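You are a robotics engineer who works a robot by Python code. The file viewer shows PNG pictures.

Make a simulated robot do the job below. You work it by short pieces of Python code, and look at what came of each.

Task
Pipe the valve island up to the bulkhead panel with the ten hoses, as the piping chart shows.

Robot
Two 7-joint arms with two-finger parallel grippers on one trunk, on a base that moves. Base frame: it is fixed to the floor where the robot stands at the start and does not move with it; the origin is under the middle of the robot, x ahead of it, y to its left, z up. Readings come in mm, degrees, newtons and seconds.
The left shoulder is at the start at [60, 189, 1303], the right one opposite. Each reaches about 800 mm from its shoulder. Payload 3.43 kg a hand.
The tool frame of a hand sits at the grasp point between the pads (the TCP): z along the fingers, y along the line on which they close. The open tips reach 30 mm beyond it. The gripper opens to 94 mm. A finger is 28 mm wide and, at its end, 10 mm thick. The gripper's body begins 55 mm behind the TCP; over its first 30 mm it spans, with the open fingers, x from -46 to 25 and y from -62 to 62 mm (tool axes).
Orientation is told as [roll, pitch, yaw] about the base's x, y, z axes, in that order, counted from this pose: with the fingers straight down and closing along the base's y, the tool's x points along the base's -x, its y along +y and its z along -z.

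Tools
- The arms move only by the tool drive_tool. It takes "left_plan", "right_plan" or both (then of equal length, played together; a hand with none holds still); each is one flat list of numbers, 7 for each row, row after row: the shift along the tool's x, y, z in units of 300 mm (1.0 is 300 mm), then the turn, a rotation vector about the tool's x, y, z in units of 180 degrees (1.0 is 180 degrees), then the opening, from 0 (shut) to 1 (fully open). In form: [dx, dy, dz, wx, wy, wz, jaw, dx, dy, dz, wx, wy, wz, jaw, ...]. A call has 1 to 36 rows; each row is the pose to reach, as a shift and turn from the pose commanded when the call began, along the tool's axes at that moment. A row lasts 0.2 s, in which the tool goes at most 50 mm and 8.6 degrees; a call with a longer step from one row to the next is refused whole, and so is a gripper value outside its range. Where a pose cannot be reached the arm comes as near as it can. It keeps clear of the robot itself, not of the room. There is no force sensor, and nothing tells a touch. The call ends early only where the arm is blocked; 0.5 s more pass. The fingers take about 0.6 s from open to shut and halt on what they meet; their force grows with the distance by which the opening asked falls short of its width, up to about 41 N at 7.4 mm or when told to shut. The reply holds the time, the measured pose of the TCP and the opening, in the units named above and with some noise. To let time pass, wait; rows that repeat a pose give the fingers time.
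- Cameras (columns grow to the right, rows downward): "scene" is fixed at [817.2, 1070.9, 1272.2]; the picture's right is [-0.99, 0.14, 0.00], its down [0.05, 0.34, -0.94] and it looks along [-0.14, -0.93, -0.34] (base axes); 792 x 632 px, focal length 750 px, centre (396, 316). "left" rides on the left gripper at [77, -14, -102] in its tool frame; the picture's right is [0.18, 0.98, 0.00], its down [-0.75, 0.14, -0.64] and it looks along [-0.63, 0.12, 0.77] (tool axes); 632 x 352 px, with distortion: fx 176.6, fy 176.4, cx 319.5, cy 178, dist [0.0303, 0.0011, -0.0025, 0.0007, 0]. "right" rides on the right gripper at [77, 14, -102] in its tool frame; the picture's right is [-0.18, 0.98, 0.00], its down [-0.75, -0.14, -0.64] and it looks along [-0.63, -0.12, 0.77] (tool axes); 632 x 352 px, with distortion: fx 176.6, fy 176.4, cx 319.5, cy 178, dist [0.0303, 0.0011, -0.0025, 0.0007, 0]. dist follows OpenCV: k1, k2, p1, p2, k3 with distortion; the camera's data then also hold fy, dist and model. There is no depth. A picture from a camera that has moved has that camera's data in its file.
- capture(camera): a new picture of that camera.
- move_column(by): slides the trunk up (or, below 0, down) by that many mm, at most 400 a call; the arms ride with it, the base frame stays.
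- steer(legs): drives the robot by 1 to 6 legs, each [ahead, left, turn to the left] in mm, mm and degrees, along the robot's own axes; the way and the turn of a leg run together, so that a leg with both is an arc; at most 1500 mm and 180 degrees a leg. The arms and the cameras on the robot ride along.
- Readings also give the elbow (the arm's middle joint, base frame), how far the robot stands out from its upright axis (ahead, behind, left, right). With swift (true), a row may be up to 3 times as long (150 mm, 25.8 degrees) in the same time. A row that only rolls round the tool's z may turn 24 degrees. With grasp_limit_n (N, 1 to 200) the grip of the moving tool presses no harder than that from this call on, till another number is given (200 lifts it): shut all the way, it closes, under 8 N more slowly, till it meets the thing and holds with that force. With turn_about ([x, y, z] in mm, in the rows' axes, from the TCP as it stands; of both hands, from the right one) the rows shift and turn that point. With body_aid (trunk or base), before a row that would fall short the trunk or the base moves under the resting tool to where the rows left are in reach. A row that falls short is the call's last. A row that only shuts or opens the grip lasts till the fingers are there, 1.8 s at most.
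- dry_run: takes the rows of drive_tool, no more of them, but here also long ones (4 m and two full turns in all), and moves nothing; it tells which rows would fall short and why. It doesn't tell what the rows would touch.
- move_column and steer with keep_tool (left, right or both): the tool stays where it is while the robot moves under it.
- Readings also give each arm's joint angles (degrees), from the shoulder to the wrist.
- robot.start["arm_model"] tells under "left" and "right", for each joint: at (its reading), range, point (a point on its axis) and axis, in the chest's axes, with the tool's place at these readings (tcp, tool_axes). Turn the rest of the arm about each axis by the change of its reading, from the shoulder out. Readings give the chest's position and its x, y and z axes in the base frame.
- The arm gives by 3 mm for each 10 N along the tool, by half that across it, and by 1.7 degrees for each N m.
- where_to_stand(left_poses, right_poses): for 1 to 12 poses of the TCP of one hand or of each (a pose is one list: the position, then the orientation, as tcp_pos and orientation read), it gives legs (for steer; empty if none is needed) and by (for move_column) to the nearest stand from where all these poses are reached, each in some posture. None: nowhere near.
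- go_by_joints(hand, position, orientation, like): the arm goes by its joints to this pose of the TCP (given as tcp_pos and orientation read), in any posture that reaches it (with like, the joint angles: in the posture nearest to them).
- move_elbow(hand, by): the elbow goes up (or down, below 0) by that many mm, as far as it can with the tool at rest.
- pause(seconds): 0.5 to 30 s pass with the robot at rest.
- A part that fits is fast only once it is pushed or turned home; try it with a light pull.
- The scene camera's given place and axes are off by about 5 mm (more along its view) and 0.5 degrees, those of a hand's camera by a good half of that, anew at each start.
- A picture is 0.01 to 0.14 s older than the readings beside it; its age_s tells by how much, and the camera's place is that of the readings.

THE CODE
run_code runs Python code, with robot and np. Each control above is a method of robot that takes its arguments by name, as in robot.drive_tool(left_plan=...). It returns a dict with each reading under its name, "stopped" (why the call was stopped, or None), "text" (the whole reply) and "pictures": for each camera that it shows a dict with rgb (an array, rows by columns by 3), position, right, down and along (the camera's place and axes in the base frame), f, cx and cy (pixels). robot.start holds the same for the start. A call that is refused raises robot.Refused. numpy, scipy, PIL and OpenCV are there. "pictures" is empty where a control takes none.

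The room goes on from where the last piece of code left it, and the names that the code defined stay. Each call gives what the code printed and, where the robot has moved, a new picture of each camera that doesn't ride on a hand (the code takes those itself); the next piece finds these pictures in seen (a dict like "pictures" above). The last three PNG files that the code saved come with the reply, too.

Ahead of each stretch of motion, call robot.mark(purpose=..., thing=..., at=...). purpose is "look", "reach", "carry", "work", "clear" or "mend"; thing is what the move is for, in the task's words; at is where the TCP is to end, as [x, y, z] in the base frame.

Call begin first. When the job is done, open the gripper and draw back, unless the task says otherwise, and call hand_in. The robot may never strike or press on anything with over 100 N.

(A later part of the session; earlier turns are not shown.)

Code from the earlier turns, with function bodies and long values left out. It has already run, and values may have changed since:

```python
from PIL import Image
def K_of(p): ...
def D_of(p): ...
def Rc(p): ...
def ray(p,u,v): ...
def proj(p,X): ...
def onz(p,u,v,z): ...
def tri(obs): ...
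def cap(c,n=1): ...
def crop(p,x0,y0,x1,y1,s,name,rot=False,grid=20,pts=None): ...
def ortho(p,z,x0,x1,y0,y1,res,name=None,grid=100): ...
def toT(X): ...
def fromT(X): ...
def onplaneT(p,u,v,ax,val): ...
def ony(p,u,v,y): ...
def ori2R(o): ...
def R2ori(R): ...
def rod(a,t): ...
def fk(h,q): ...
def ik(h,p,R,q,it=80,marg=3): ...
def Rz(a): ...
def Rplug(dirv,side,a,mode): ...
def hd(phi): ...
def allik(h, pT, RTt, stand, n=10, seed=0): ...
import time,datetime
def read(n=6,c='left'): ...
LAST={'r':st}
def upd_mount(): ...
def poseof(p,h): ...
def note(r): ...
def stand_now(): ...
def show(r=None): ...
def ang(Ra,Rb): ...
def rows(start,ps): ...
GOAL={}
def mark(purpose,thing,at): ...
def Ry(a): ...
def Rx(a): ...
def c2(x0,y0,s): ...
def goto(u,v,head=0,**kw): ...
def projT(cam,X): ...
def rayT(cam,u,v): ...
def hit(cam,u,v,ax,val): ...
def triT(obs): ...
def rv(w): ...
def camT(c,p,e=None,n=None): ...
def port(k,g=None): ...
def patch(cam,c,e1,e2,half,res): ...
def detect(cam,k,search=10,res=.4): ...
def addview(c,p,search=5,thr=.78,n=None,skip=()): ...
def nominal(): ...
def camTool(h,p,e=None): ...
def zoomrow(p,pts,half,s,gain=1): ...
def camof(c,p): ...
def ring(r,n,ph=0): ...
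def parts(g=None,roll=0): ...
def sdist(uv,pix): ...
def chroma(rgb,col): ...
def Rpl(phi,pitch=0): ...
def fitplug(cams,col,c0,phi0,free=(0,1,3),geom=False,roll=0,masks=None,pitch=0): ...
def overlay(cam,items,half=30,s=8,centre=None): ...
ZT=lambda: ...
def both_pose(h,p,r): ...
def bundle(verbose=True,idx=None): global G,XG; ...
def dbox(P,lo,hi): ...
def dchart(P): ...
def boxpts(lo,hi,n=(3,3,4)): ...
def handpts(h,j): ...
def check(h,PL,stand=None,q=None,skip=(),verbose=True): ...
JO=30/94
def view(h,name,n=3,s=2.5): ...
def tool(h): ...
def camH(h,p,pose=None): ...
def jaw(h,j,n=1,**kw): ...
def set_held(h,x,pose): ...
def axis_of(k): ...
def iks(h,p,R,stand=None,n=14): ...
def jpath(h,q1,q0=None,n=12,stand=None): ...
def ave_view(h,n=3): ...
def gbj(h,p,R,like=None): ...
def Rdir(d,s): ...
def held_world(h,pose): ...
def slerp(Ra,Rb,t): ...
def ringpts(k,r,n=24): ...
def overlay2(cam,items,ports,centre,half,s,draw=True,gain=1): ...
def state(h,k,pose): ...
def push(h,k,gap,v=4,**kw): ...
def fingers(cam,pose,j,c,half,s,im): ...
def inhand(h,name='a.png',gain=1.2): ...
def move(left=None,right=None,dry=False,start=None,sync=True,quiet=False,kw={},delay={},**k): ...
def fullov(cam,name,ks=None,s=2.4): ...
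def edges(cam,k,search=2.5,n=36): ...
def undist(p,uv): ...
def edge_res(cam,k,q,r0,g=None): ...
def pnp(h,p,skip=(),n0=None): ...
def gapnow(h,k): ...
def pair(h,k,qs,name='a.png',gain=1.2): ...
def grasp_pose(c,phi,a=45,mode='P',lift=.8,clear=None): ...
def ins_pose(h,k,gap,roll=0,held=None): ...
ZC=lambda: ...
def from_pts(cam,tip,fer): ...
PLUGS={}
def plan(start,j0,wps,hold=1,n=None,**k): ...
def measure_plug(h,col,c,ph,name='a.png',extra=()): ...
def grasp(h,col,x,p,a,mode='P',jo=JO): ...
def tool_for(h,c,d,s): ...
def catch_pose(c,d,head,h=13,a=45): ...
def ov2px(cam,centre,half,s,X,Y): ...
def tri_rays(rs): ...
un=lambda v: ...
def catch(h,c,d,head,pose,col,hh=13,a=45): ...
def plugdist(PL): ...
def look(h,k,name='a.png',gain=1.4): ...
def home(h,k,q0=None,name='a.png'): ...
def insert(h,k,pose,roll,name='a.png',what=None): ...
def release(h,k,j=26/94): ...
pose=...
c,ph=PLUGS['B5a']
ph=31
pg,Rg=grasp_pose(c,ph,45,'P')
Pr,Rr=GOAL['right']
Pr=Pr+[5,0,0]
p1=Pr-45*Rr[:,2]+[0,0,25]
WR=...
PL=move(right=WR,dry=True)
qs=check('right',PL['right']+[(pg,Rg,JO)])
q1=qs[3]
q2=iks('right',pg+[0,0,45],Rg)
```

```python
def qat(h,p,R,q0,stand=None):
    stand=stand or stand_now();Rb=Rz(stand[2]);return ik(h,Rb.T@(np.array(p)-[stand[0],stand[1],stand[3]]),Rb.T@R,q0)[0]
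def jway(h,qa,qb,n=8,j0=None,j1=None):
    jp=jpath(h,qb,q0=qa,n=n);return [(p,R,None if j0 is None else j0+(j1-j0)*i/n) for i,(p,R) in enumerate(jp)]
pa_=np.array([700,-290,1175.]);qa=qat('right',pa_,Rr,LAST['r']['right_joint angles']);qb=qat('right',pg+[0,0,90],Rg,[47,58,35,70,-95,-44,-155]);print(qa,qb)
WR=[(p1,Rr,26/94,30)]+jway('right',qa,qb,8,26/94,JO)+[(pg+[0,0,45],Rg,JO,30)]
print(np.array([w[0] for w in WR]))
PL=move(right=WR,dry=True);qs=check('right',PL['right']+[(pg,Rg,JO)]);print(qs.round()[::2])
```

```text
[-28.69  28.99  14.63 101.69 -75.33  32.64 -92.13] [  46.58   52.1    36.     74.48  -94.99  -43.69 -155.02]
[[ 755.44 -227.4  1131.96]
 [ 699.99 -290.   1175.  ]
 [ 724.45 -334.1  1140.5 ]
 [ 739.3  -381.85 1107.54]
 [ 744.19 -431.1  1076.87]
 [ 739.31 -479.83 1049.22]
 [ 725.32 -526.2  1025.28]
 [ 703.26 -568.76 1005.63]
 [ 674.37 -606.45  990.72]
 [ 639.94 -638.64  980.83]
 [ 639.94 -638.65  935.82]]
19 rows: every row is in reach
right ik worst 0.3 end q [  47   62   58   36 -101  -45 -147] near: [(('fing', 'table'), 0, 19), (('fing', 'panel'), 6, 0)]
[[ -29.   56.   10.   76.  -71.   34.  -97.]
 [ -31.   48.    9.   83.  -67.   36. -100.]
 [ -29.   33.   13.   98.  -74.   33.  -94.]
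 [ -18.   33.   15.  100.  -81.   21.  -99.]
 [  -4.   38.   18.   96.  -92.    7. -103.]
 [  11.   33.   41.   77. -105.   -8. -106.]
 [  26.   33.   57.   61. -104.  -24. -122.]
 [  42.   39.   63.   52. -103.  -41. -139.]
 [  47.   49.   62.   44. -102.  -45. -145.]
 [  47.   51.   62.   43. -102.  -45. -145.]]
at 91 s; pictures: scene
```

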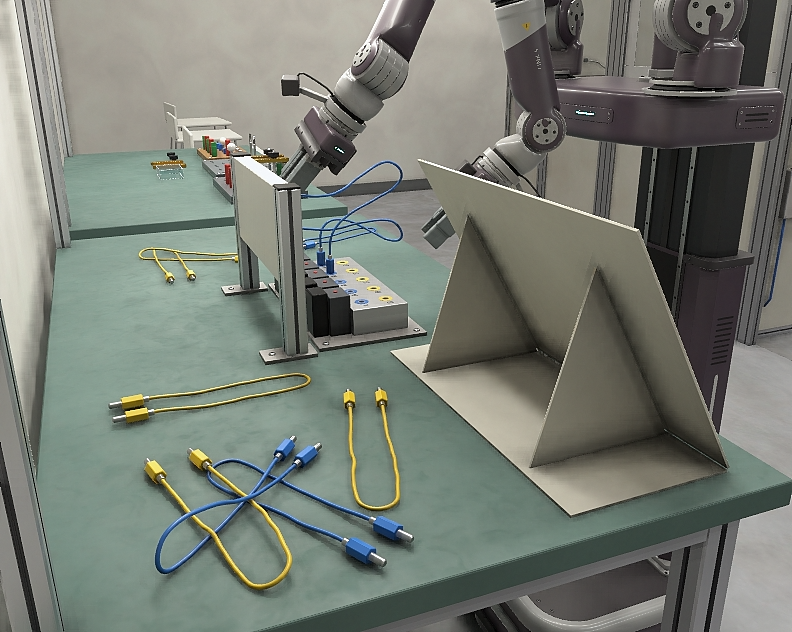

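```python
mark('clear','blue hose plug in bulkhead port 3',p1);release('right','P3')
mark('reach','third blue hose, first plug',pg)
r=move(right=WR,hold=2)
x,p=measure_plug('right','blue',c,ph)
```

```text
right released 26.8 None
right t 96.7 rows 20 err [-0.75  0.88 -1.09] ang 0.37 w 29.8 q [  46   50   67   36 -104  -46 -143]
plug [ 657.91 -626.87  867.55   27.2 ] rms 0.066
at 97 s; pictures: scene, a.png
```

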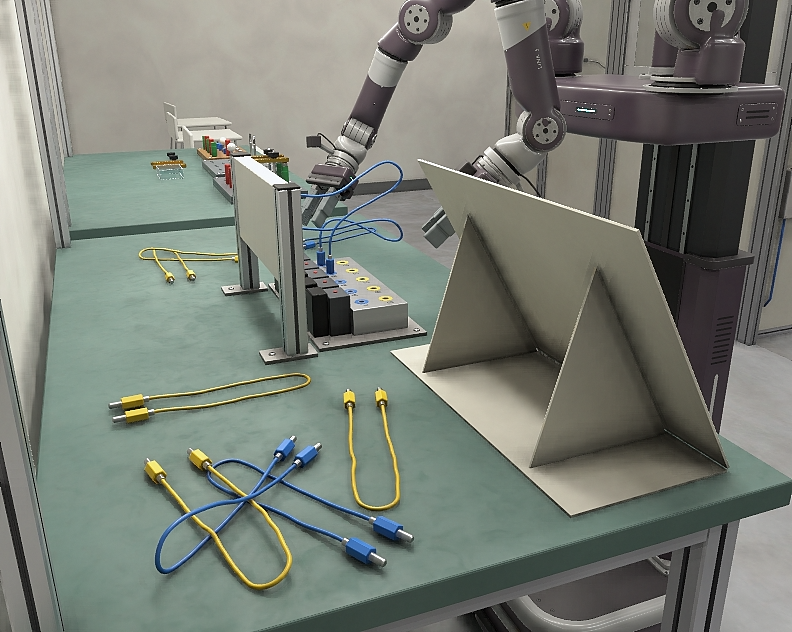

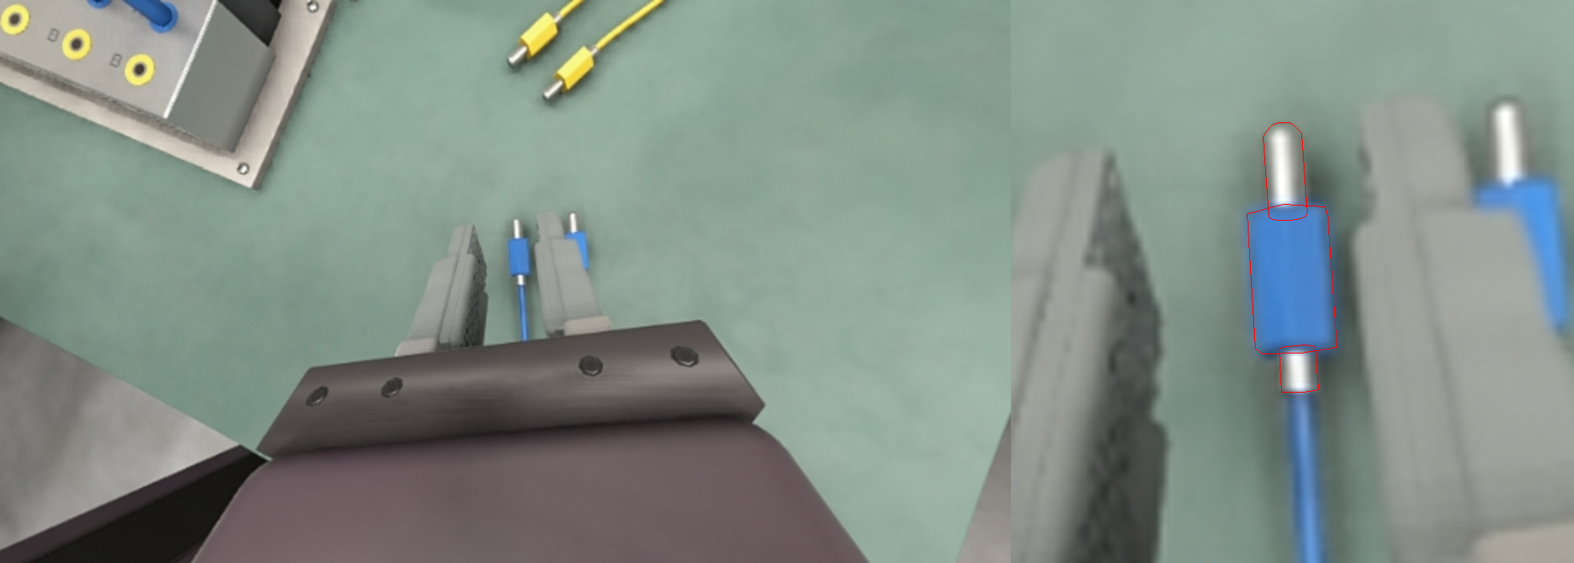

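```python
ok=grasp('right','blue',x,p,45)
Pr,Rr=tool('right');pw,Rw=tool_for('right',[675,-510,1273],Rpl(18,8)[:,0],Rpl(18,8)[:,2])
WR=[(Pr+[0,5,70],Rr,0,25),(Pr+[10,60,240],slerp(Rr,Rw,.5),0,32),(pw-[0,0,45],Rw,0,28),(pw,Rw,0,12)]
PL=move(right=WR,dry=True,smooth=3);print(check('right',PL['right']).round()[::4])
```

```text
right t 97.9 rows 5 err [-0.8   0.46  0.59] ang 0.15 w 30.0 q [  46   59   66   30  -98  -43 -145]
plug now [ 658.05 -628.08  867.55   26.59] 0.082 in tool [-2.11  1.98 31.62]
right width 11.7 None
height offsets [np.float64(0.0), np.float64(0.59), np.float64(0.53)]
right holds at [-2.    0.   31.44] angle 45.0
21 rows: every row is in reach
right ik worst 0.3 end q [  29  -17   51   98  -98  -36 -113] near: [(('fing', 'table'), 5, 0)]
[[  46.   59.   66.   31.  -98.  -43. -145.]
 [  45.   35.   75.   44.  -98.  -43. -142.]
 [  40.    4.   80.   63.  -96.  -42. -135.]
 [  33.  -17.   75.   81.  -94.  -38. -124.]
 [  29.  -17.   55.   97.  -94.  -36. -118.]
 [  29.  -17.   51.   98.  -98.  -36. -113.]]
at 99 s; pictures: scene, a.png
```

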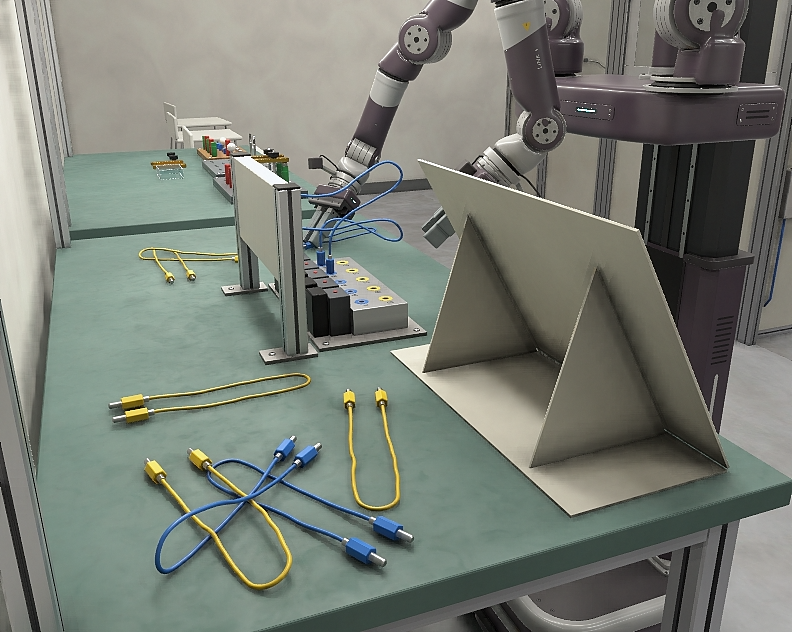

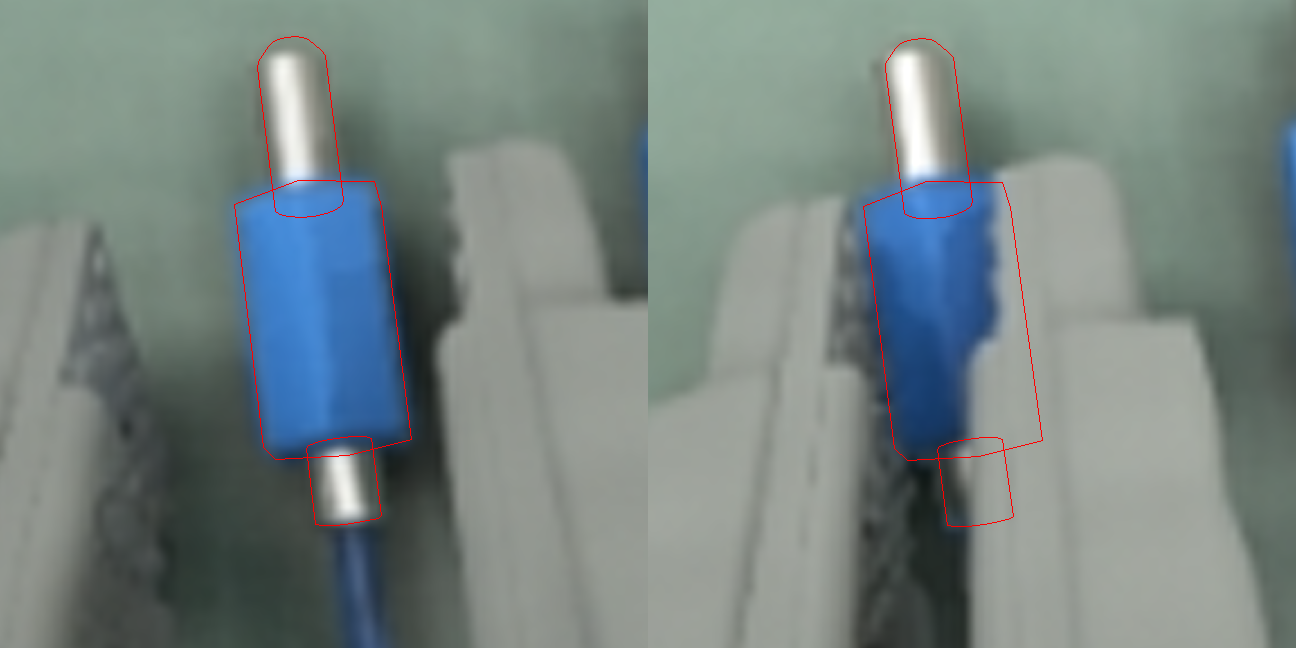

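```python
mark('carry','third blue hose',pw)
r=move(right=WR,smooth=3,hold=2)
S=cap('scene');time.sleep(.5);S2=cap('scene');print('scene change',np.abs(S['rgb'].astype(int)-S2['rgb']).max())
S=cap('scene',3);cS=camT('scene',S);crop(S,300,190,420,280,11,'a.png',grid=10)
pL=ave_view('left');cL,poseL,info=pnp('left',pL);crop(pL,0,20,240,180,6,'b.png',grid=10)
```

```text
right t 103.0 rows 22 err [ 0.92  2.18 -1.63] ang 0.23 w 11.6 q [  29  -19   54   96  -99  -36 -111]
scene change 219
at 105 s; pictures: scene, a.png, b.png
```

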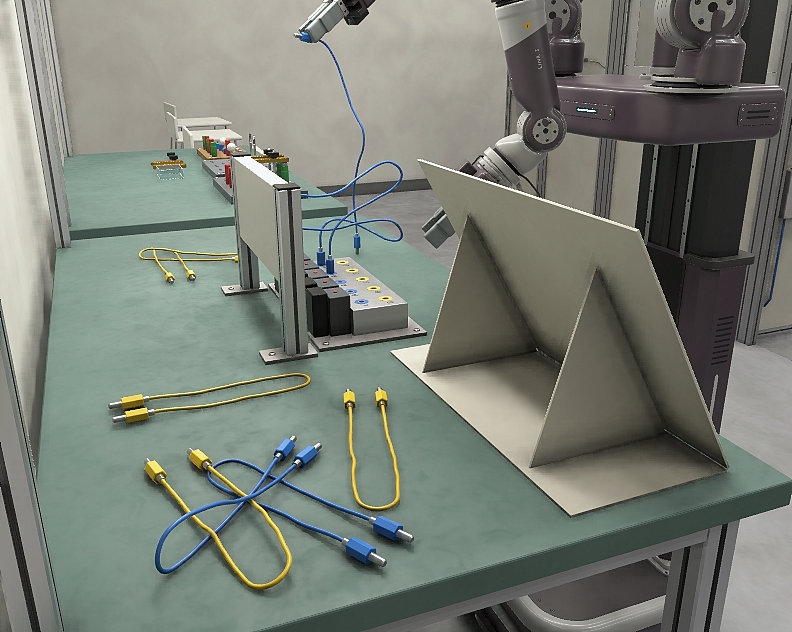

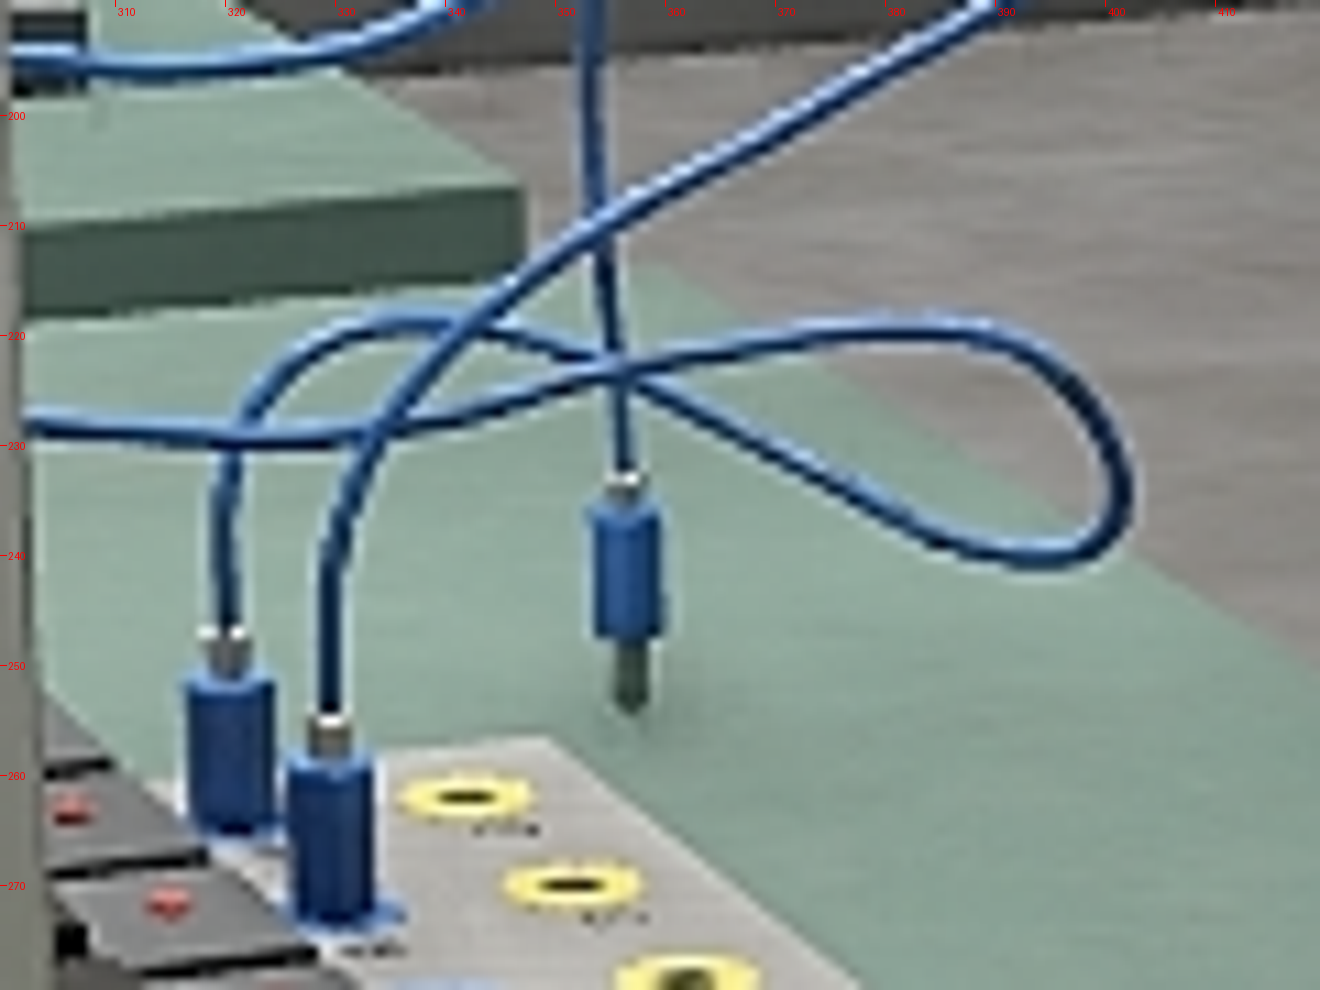

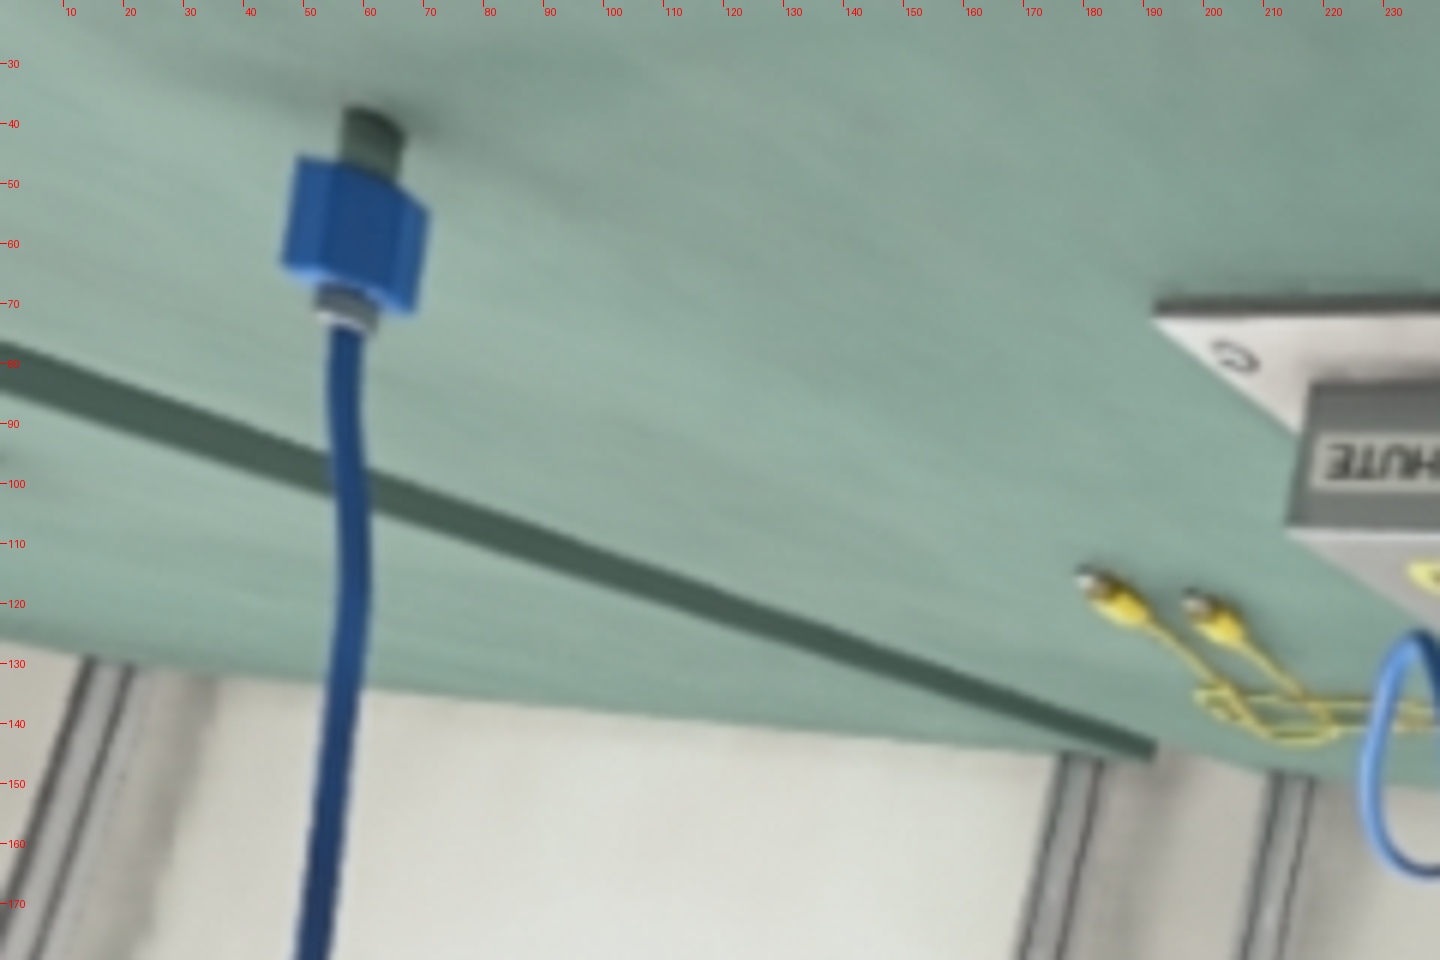

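```python
S=cap('scene',3);cS=camT('scene',S);pL=ave_view('left');cL,poseL,info=pnp('left',pL)
def stand_plug(cams,tips,fers):
    tip,e1=triT([(c,*q) for c,q in zip(cams,tips)]);fer,e2=triT([(c,*q) for c,q in zip(cams,fers)]);d=un(tip-fer)
    print('tip',tip,e1,'fer',fer,e2,'len',np.linalg.norm(tip-fer).round(1),'d',d);return (tip+fer)/2-d*5.3,d
cb,db=stand_plug([cS,cL],[(356.9,253.6),(62,40.5)],[(356.2,233.9),(57.2,70.5)])
Image.fromarray(np.hstack([overlay2(cL,[(cb,Rdir(db,hd(0)))],[],cb,40,9),overlay2(cS,[(cb,Rdir(db,hd(0)))],[],cb,20,18)])).save('a.png')
Image.fromarray(pL['rgb']).resize((1264,704),Image.BICUBIC).save('b.png')
print('loop1',triT([(cS,401,234),(cL,234,128)]),[hit(cS,402,175,1,v) for v in(-220,-260,-300)])
HC=-42;pc,Rcatch=catch_pose(cb,db,HC);ppre=pc-55*hd(HC)+[0,0,12];print(ppre,iks('left',ppre,Rcatch))
Pl,Rl=tool('left')
WL=[(np.array([525,-240,985.]),slerp(Rl,Rcatch,.9),45/94),(np.array([525,-400,960.]),Rcatch,45/94),(ppre,Rcatch,45/94,35)]
PL=move(left=WL,dry=True);qs=check('left',PL['left']+[(pc,Rcatch,.3)]);print(qs.round()[::2])
```

```text
tip [ 580.02 -549.02  860.98] [1.0, 1.0] fer [ 581.04 -546.66  901.6 ] [0.1, 0.1] len 40.7 d [-0.03 -0.06 -1.  ]
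loop1 (array([ 586.39, -289.04,  959.6 ]), [2.4, 2.4]) [array([ 612.52, -220.  , 1073.52]), array([ 596.5, -260. , 1066.1]), array([ 580.47, -300.  , 1058.68])]
[ 527.32 -497.82  919.36] [[-62, 59, 50, 53, 24, -29, -5], [-62, 53, 78, 18, -141, 18, 158]]
13 rows: every row is in reach
left ik worst 0.3 end q [-59  75  27  53  25 -23  -9] near: [(('fing', 'table'), 16, 13)]
[[-26.  30.  59. 105.   3. -59.   2.]
 [-27.  32.  60. 103.  -8. -61.   0.]
 [-37.  36.  58.  98.  -6. -58.   3.]
 [-50.  43.  52.  88.   4. -49.   5.]
 [-57.  53.  45.  76.  13. -40.   3.]
 [-61.  62.  38.  66.  20. -34.  -1.]
 [-62.  64.  37.  65.  21. -33.  -2.]]
at 105 s; pictures: scene, a.png, b.png
```

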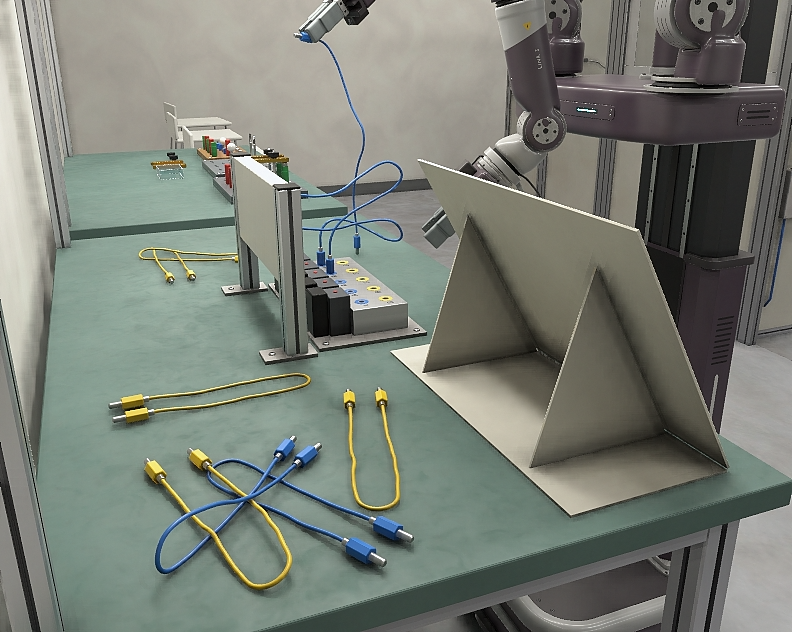

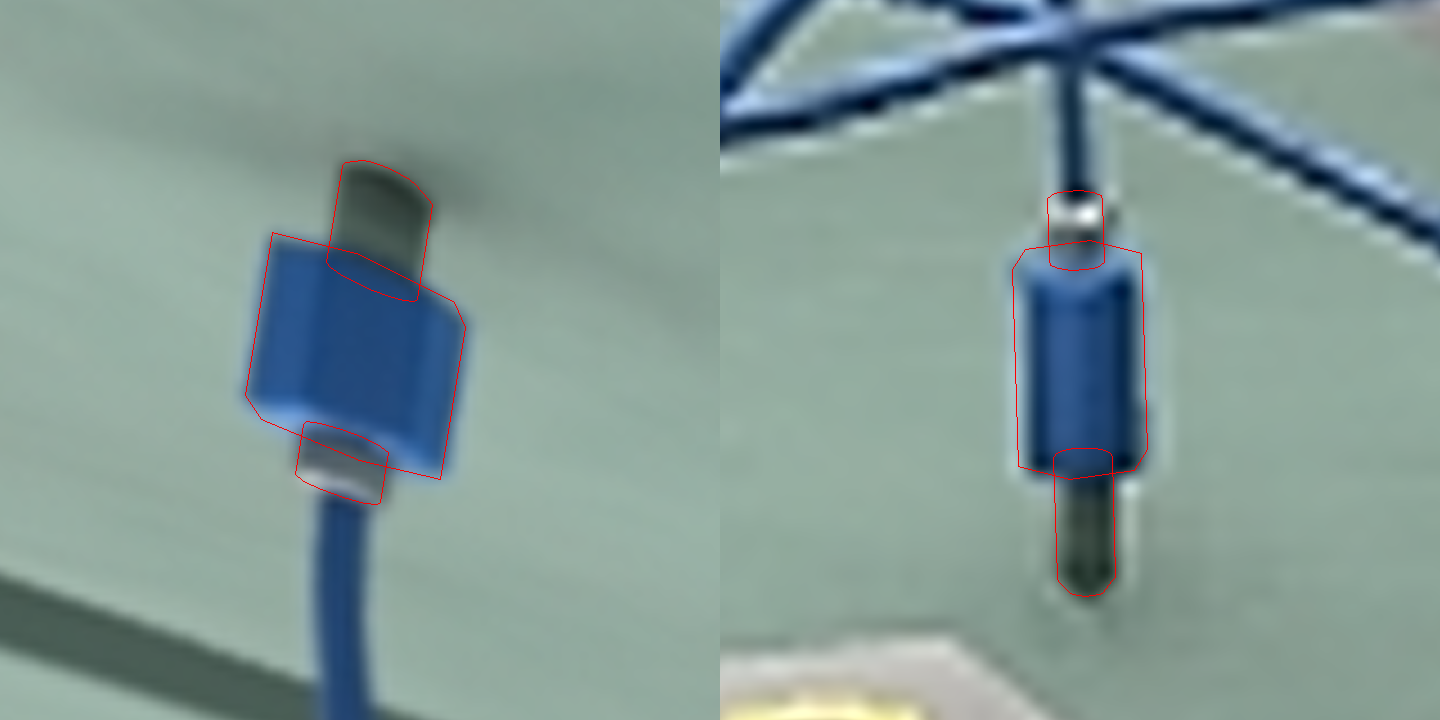

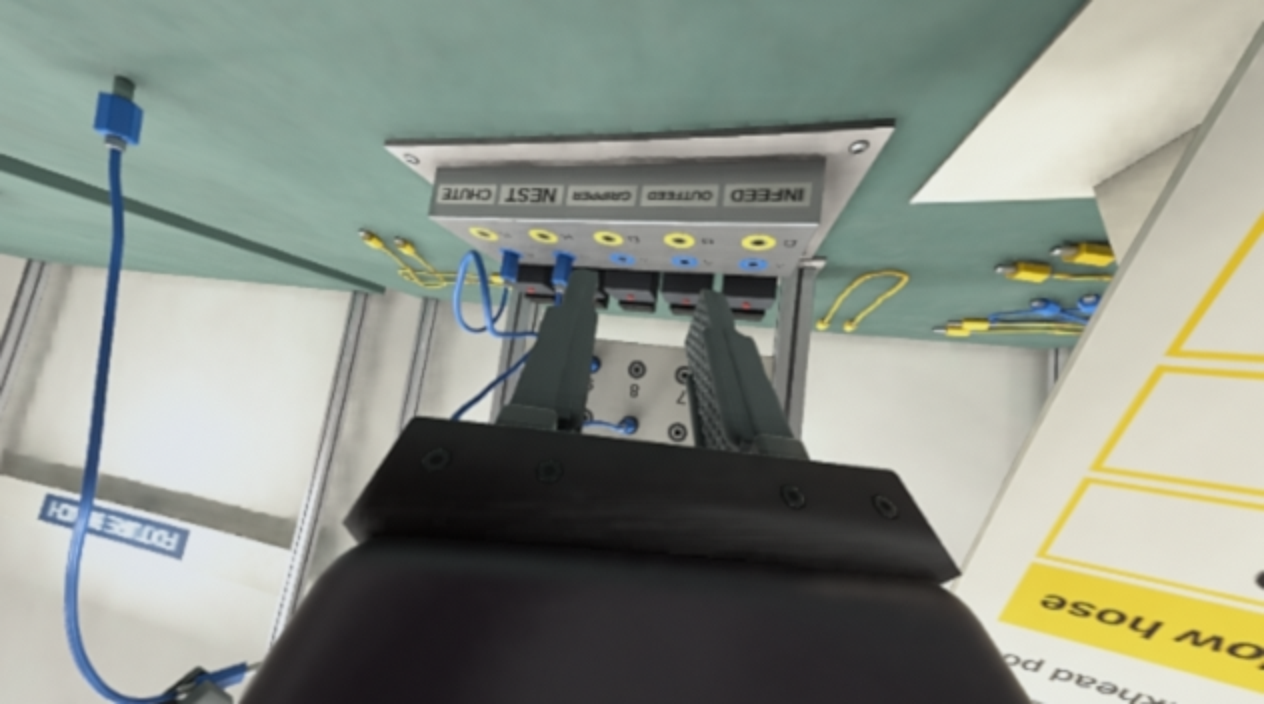

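```python
def precatch(h,c,d,name='a.png'):
    p=ave_view(h);cam,pose,info=pnp(h,p);print(info[1:]);S=cap('scene',3);cS=camT('scene',S)
    Image.fromarray(np.hstack([overlay2(cam,[(c,Rdir(d,hd(0)))],[],c,40,9,gain=1.2),overlay2(cS,[(c,Rdir(d,hd(0)))],[],c,20,18)])).save(name);return p,cam,pose,cS
mark('reach','third blue hose, second plug',pc)
r=move(left=WL,hold=2)
pL,cL,poseL,cS=precatch('left',cb,db)
```

```text
left t 108.9 rows 14 err [0.31 0.89 0.23] ang 0.42 w 44.5 q [-62  64  37  65  22 -32  -3]
(0.1, array([ 0.34, -0.16, -0.  ,  0.08,  0.04, -0.03,  0.06, -0.27]))
at 109 s; pictures: scene, a.png
```

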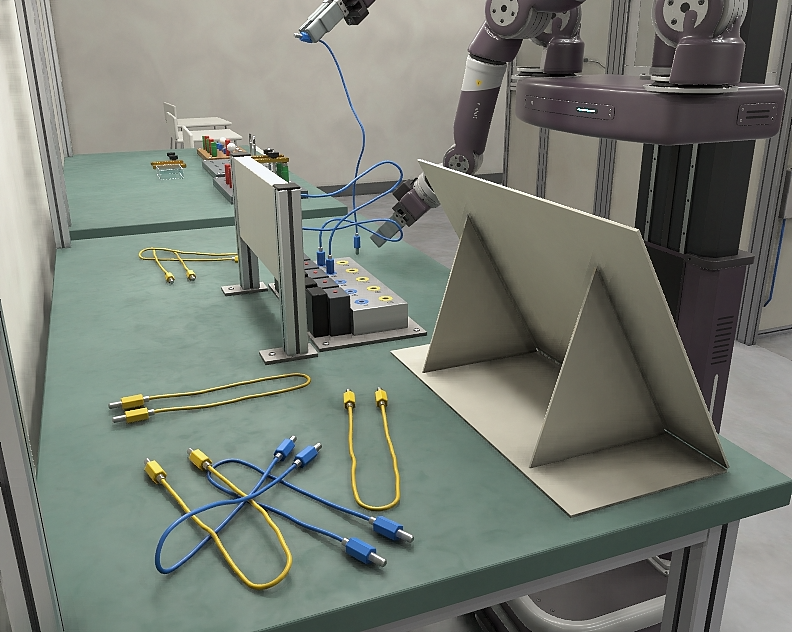

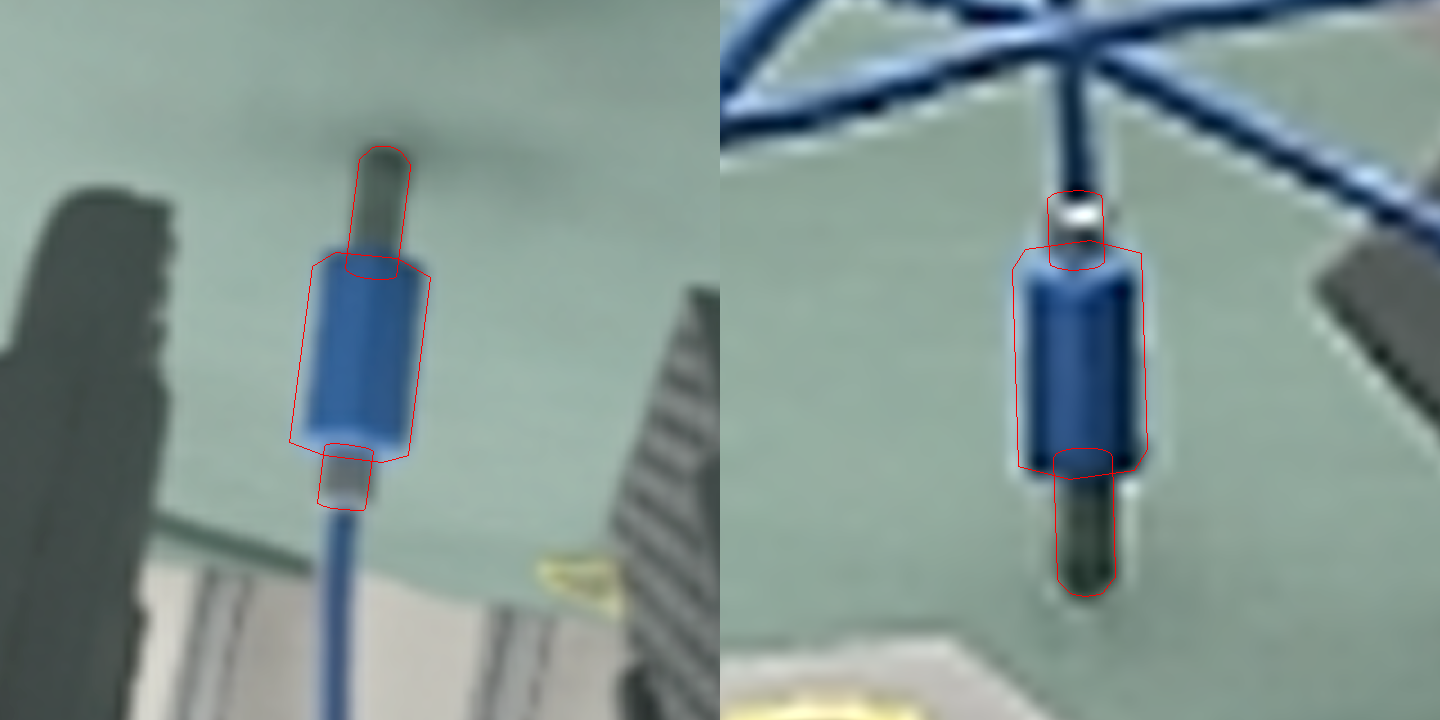

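```python
catch('left',cb,db,HC,poseL,'blue')
Pl,Rl=tool('left');Pr,Rr=tool('right');pp,Rp=ins_pose('left','A3',26,18);_,R10=ins_pose('right','P10',45,25)
Rm=ins_pose('left','A3',26,42)[1]
WL=[(Pl+[-15,15,80],Rm,0,35),(np.array([528,-400,1010.]),Rm,0),(np.array([535,-230,1015.]),Rm,0),(np.array([610,-175,1005.]),Rp,0,40),(pp+[-15,55,22],Rp,0,35),(pp+[0,0,12],Rp,0,25),(pp,Rp,0,12)]
WR=[(np.array([640,-470,1305.]),slerp(Rr,R10,.2),0),(np.array([640,-390,1295.]),slerp(Rr,R10,.35),0),(np.array([685,-385,1255.]),slerp(Rr,R10,.5),0)]
PL=move(left=WL,right=WR,dry=True,hold=2);print(check('left',PL['left']).round()[::4]);qs=check('right',PL['right']);print(qs.round()[::4]);print(plugdist(PL))
p10,_=ins_pose('right','P10',28,25)
print(check('right',plan(PL['right'][-1][:2],0,[(p10+[-30,-50,70],R10,0,35),(p10+[-18,0,0],R10,0,25),(p10+[28,0,0],R10,0,12)]),q=qs[-1]).round()[::3])
```

```text
left t 110.8 rows 6 err [ 1.51  0.22 -0.98] ang 0.42 w 28.7 q [-59  75  28  53  25 -24  -9]
left width 11.6 None
[ 2.62 -0.41 26.89] [0.71 0.   0.71]
22 rows: every row is in reach
left ik worst 0.1 end q [-26  49  45  77   9 -36  -2] near: [(('fing', 'sol'), 17, 19), (('fing', 'table'), 24, 0)]
[[-60.  73.  28.  55.  26. -24.  -9.]
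 [-58.  45.  41.  81.  21. -32.  -7.]
 [-37.  27.  57. 102.  -5. -52.  -1.]
 [-20.  30.  57. 100.  -2. -51.  -0.]
 [-23.  44.  47.  81.   6. -37.  -1.]
 [-26.  49.  45.  77.   9. -36.  -2.]]
right ik worst 0.3 end q [   3  -10   49  101  -64  -20 -116] near: []
[[  29.  -17.   51.   99.  -97.  -35. -114.]
 [  25.  -17.   45.  105.  -94.  -33. -111.]
 [  15.  -17.   39.  114.  -85.  -26. -110.]
 [   6.  -17.   43.  112.  -72.  -20. -113.]
 [   3.  -12.   48.  103.  -65.  -20. -115.]
 [   3.  -10.   49.  101.  -64.  -20. -116.]]
[391, 370, 343, 326, 321, 321, 324, 330, 338, 346, 348, 347, 347, 344, 338, 330, 319, 314, 316, 318, 318, 318]
right ik worst 0.3 end q [   0   39   61   54  -40  -28 -126] near: [(('fing', 'panel'), 1, 14), (('fing', 'postR'), 18, 14)]
[[   4.  -10.   51.  100.  -63.  -20. -117.]
 [   6.    1.   63.   87.  -52.  -27. -124.]
 [   7.   18.   67.   72.  -45.  -32. -126.]
 [   1.   29.   70.   61.  -35.  -33. -132.]
 [   0.   37.   64.   56.  -38.  -29. -128.]
 [   0.   39.   61.   54.  -40.  -28. -126.]]
at 112 s; pictures: scene, a.png
```

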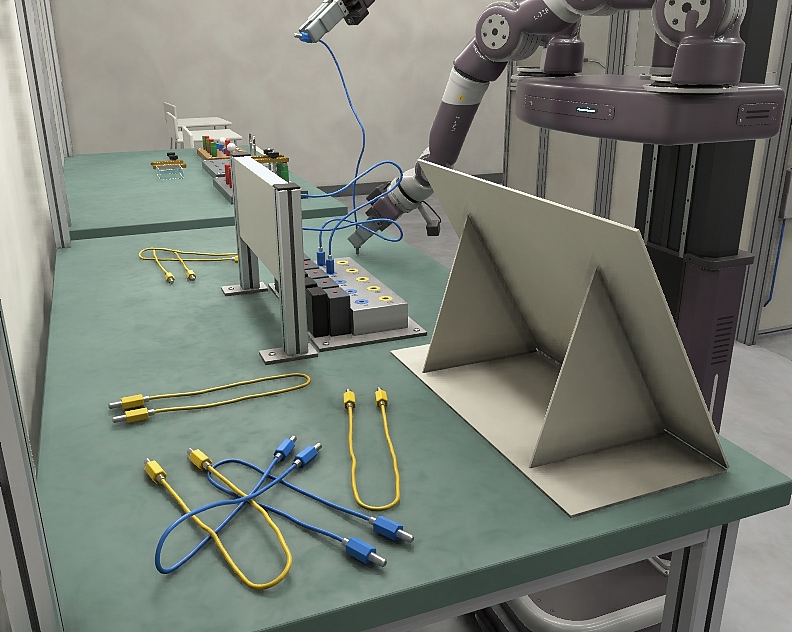

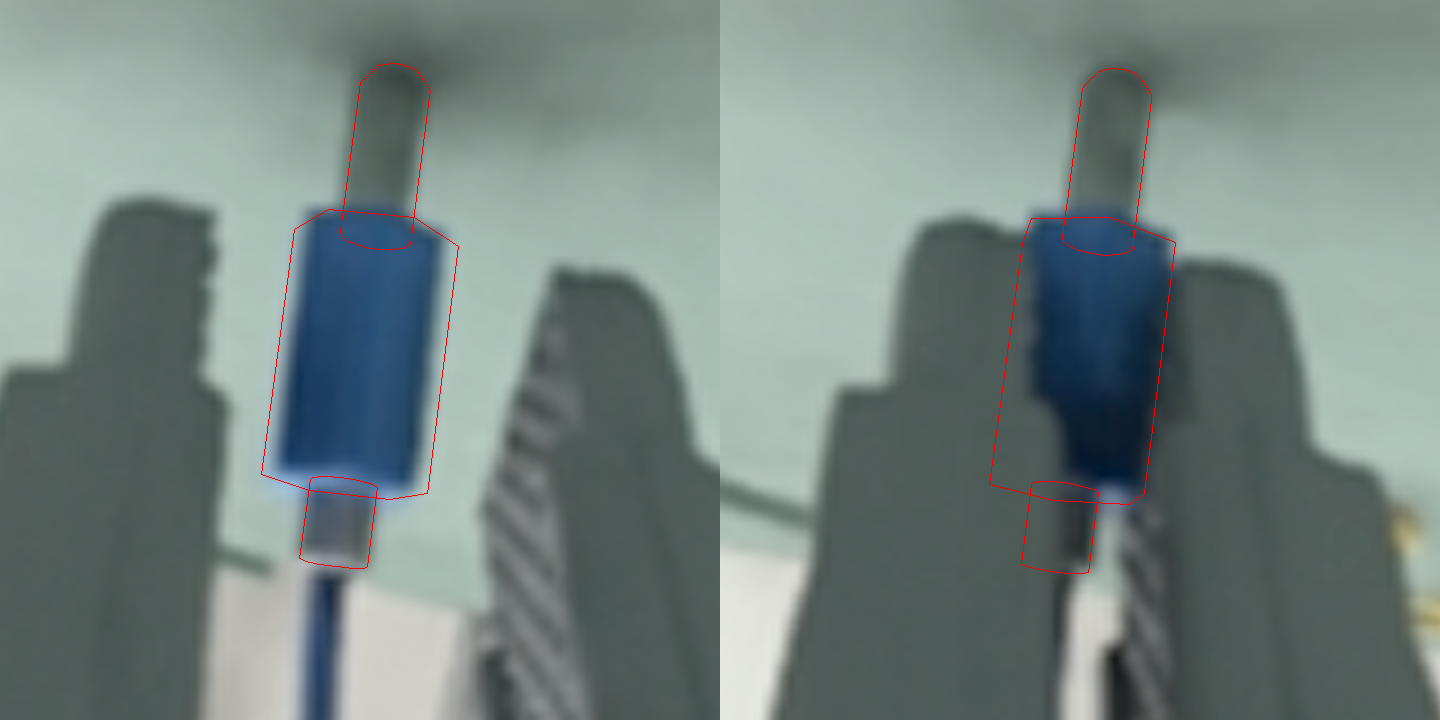

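```python
mark('carry','blue hose to valve GRIPPER port A',pp)
r=move(left=WL,right=WR,hold=2)
p,cam,pose=look('left','A3');Image.fromarray(p['rgb']).resize((1264,704),Image.BICUBIC).save('b.png')
_=inhand('right','c.png')
```

```text
left t 116.0 rows 22 err [ 1.9   1.07 -0.51] ang 0.26 w 11.6 q [-26  49  45  77   9 -35  -2]
right t 116.0 rows 22 err [-0.26  0.05  1.8 ] ang 0.25 w 11.6 q [   3  -12   51  100  -67  -19 -112]
pnp ({'A1': 36, 'A2': 36, 'A3': 36, 'B1': 36, 'B2': 36, 'B3': 36, 'B4': 36, 'B5': 33, 'P6': 36, 'P7': 19, 'P8': 11, 'P10': 27}, 0.18, array([-0.25, -0.52, -0.26, -0.01,  0.02,  0.01, -0.03, -0.27]))
{'gap': 25.17, 'tipoff': array([1.59, 0.5 , 0.  ]), 'tilt': 0.04}
({'P1': 11, 'P2': 13, 'P5': 17, 'P10': 11}, 0.09, array([-0.21, -0.15, -0.33, -0.06,  0.06, -0.01,  0.  , -0.15]))
at 116 s; pictures: scene, a.png, b.png, c.png
```

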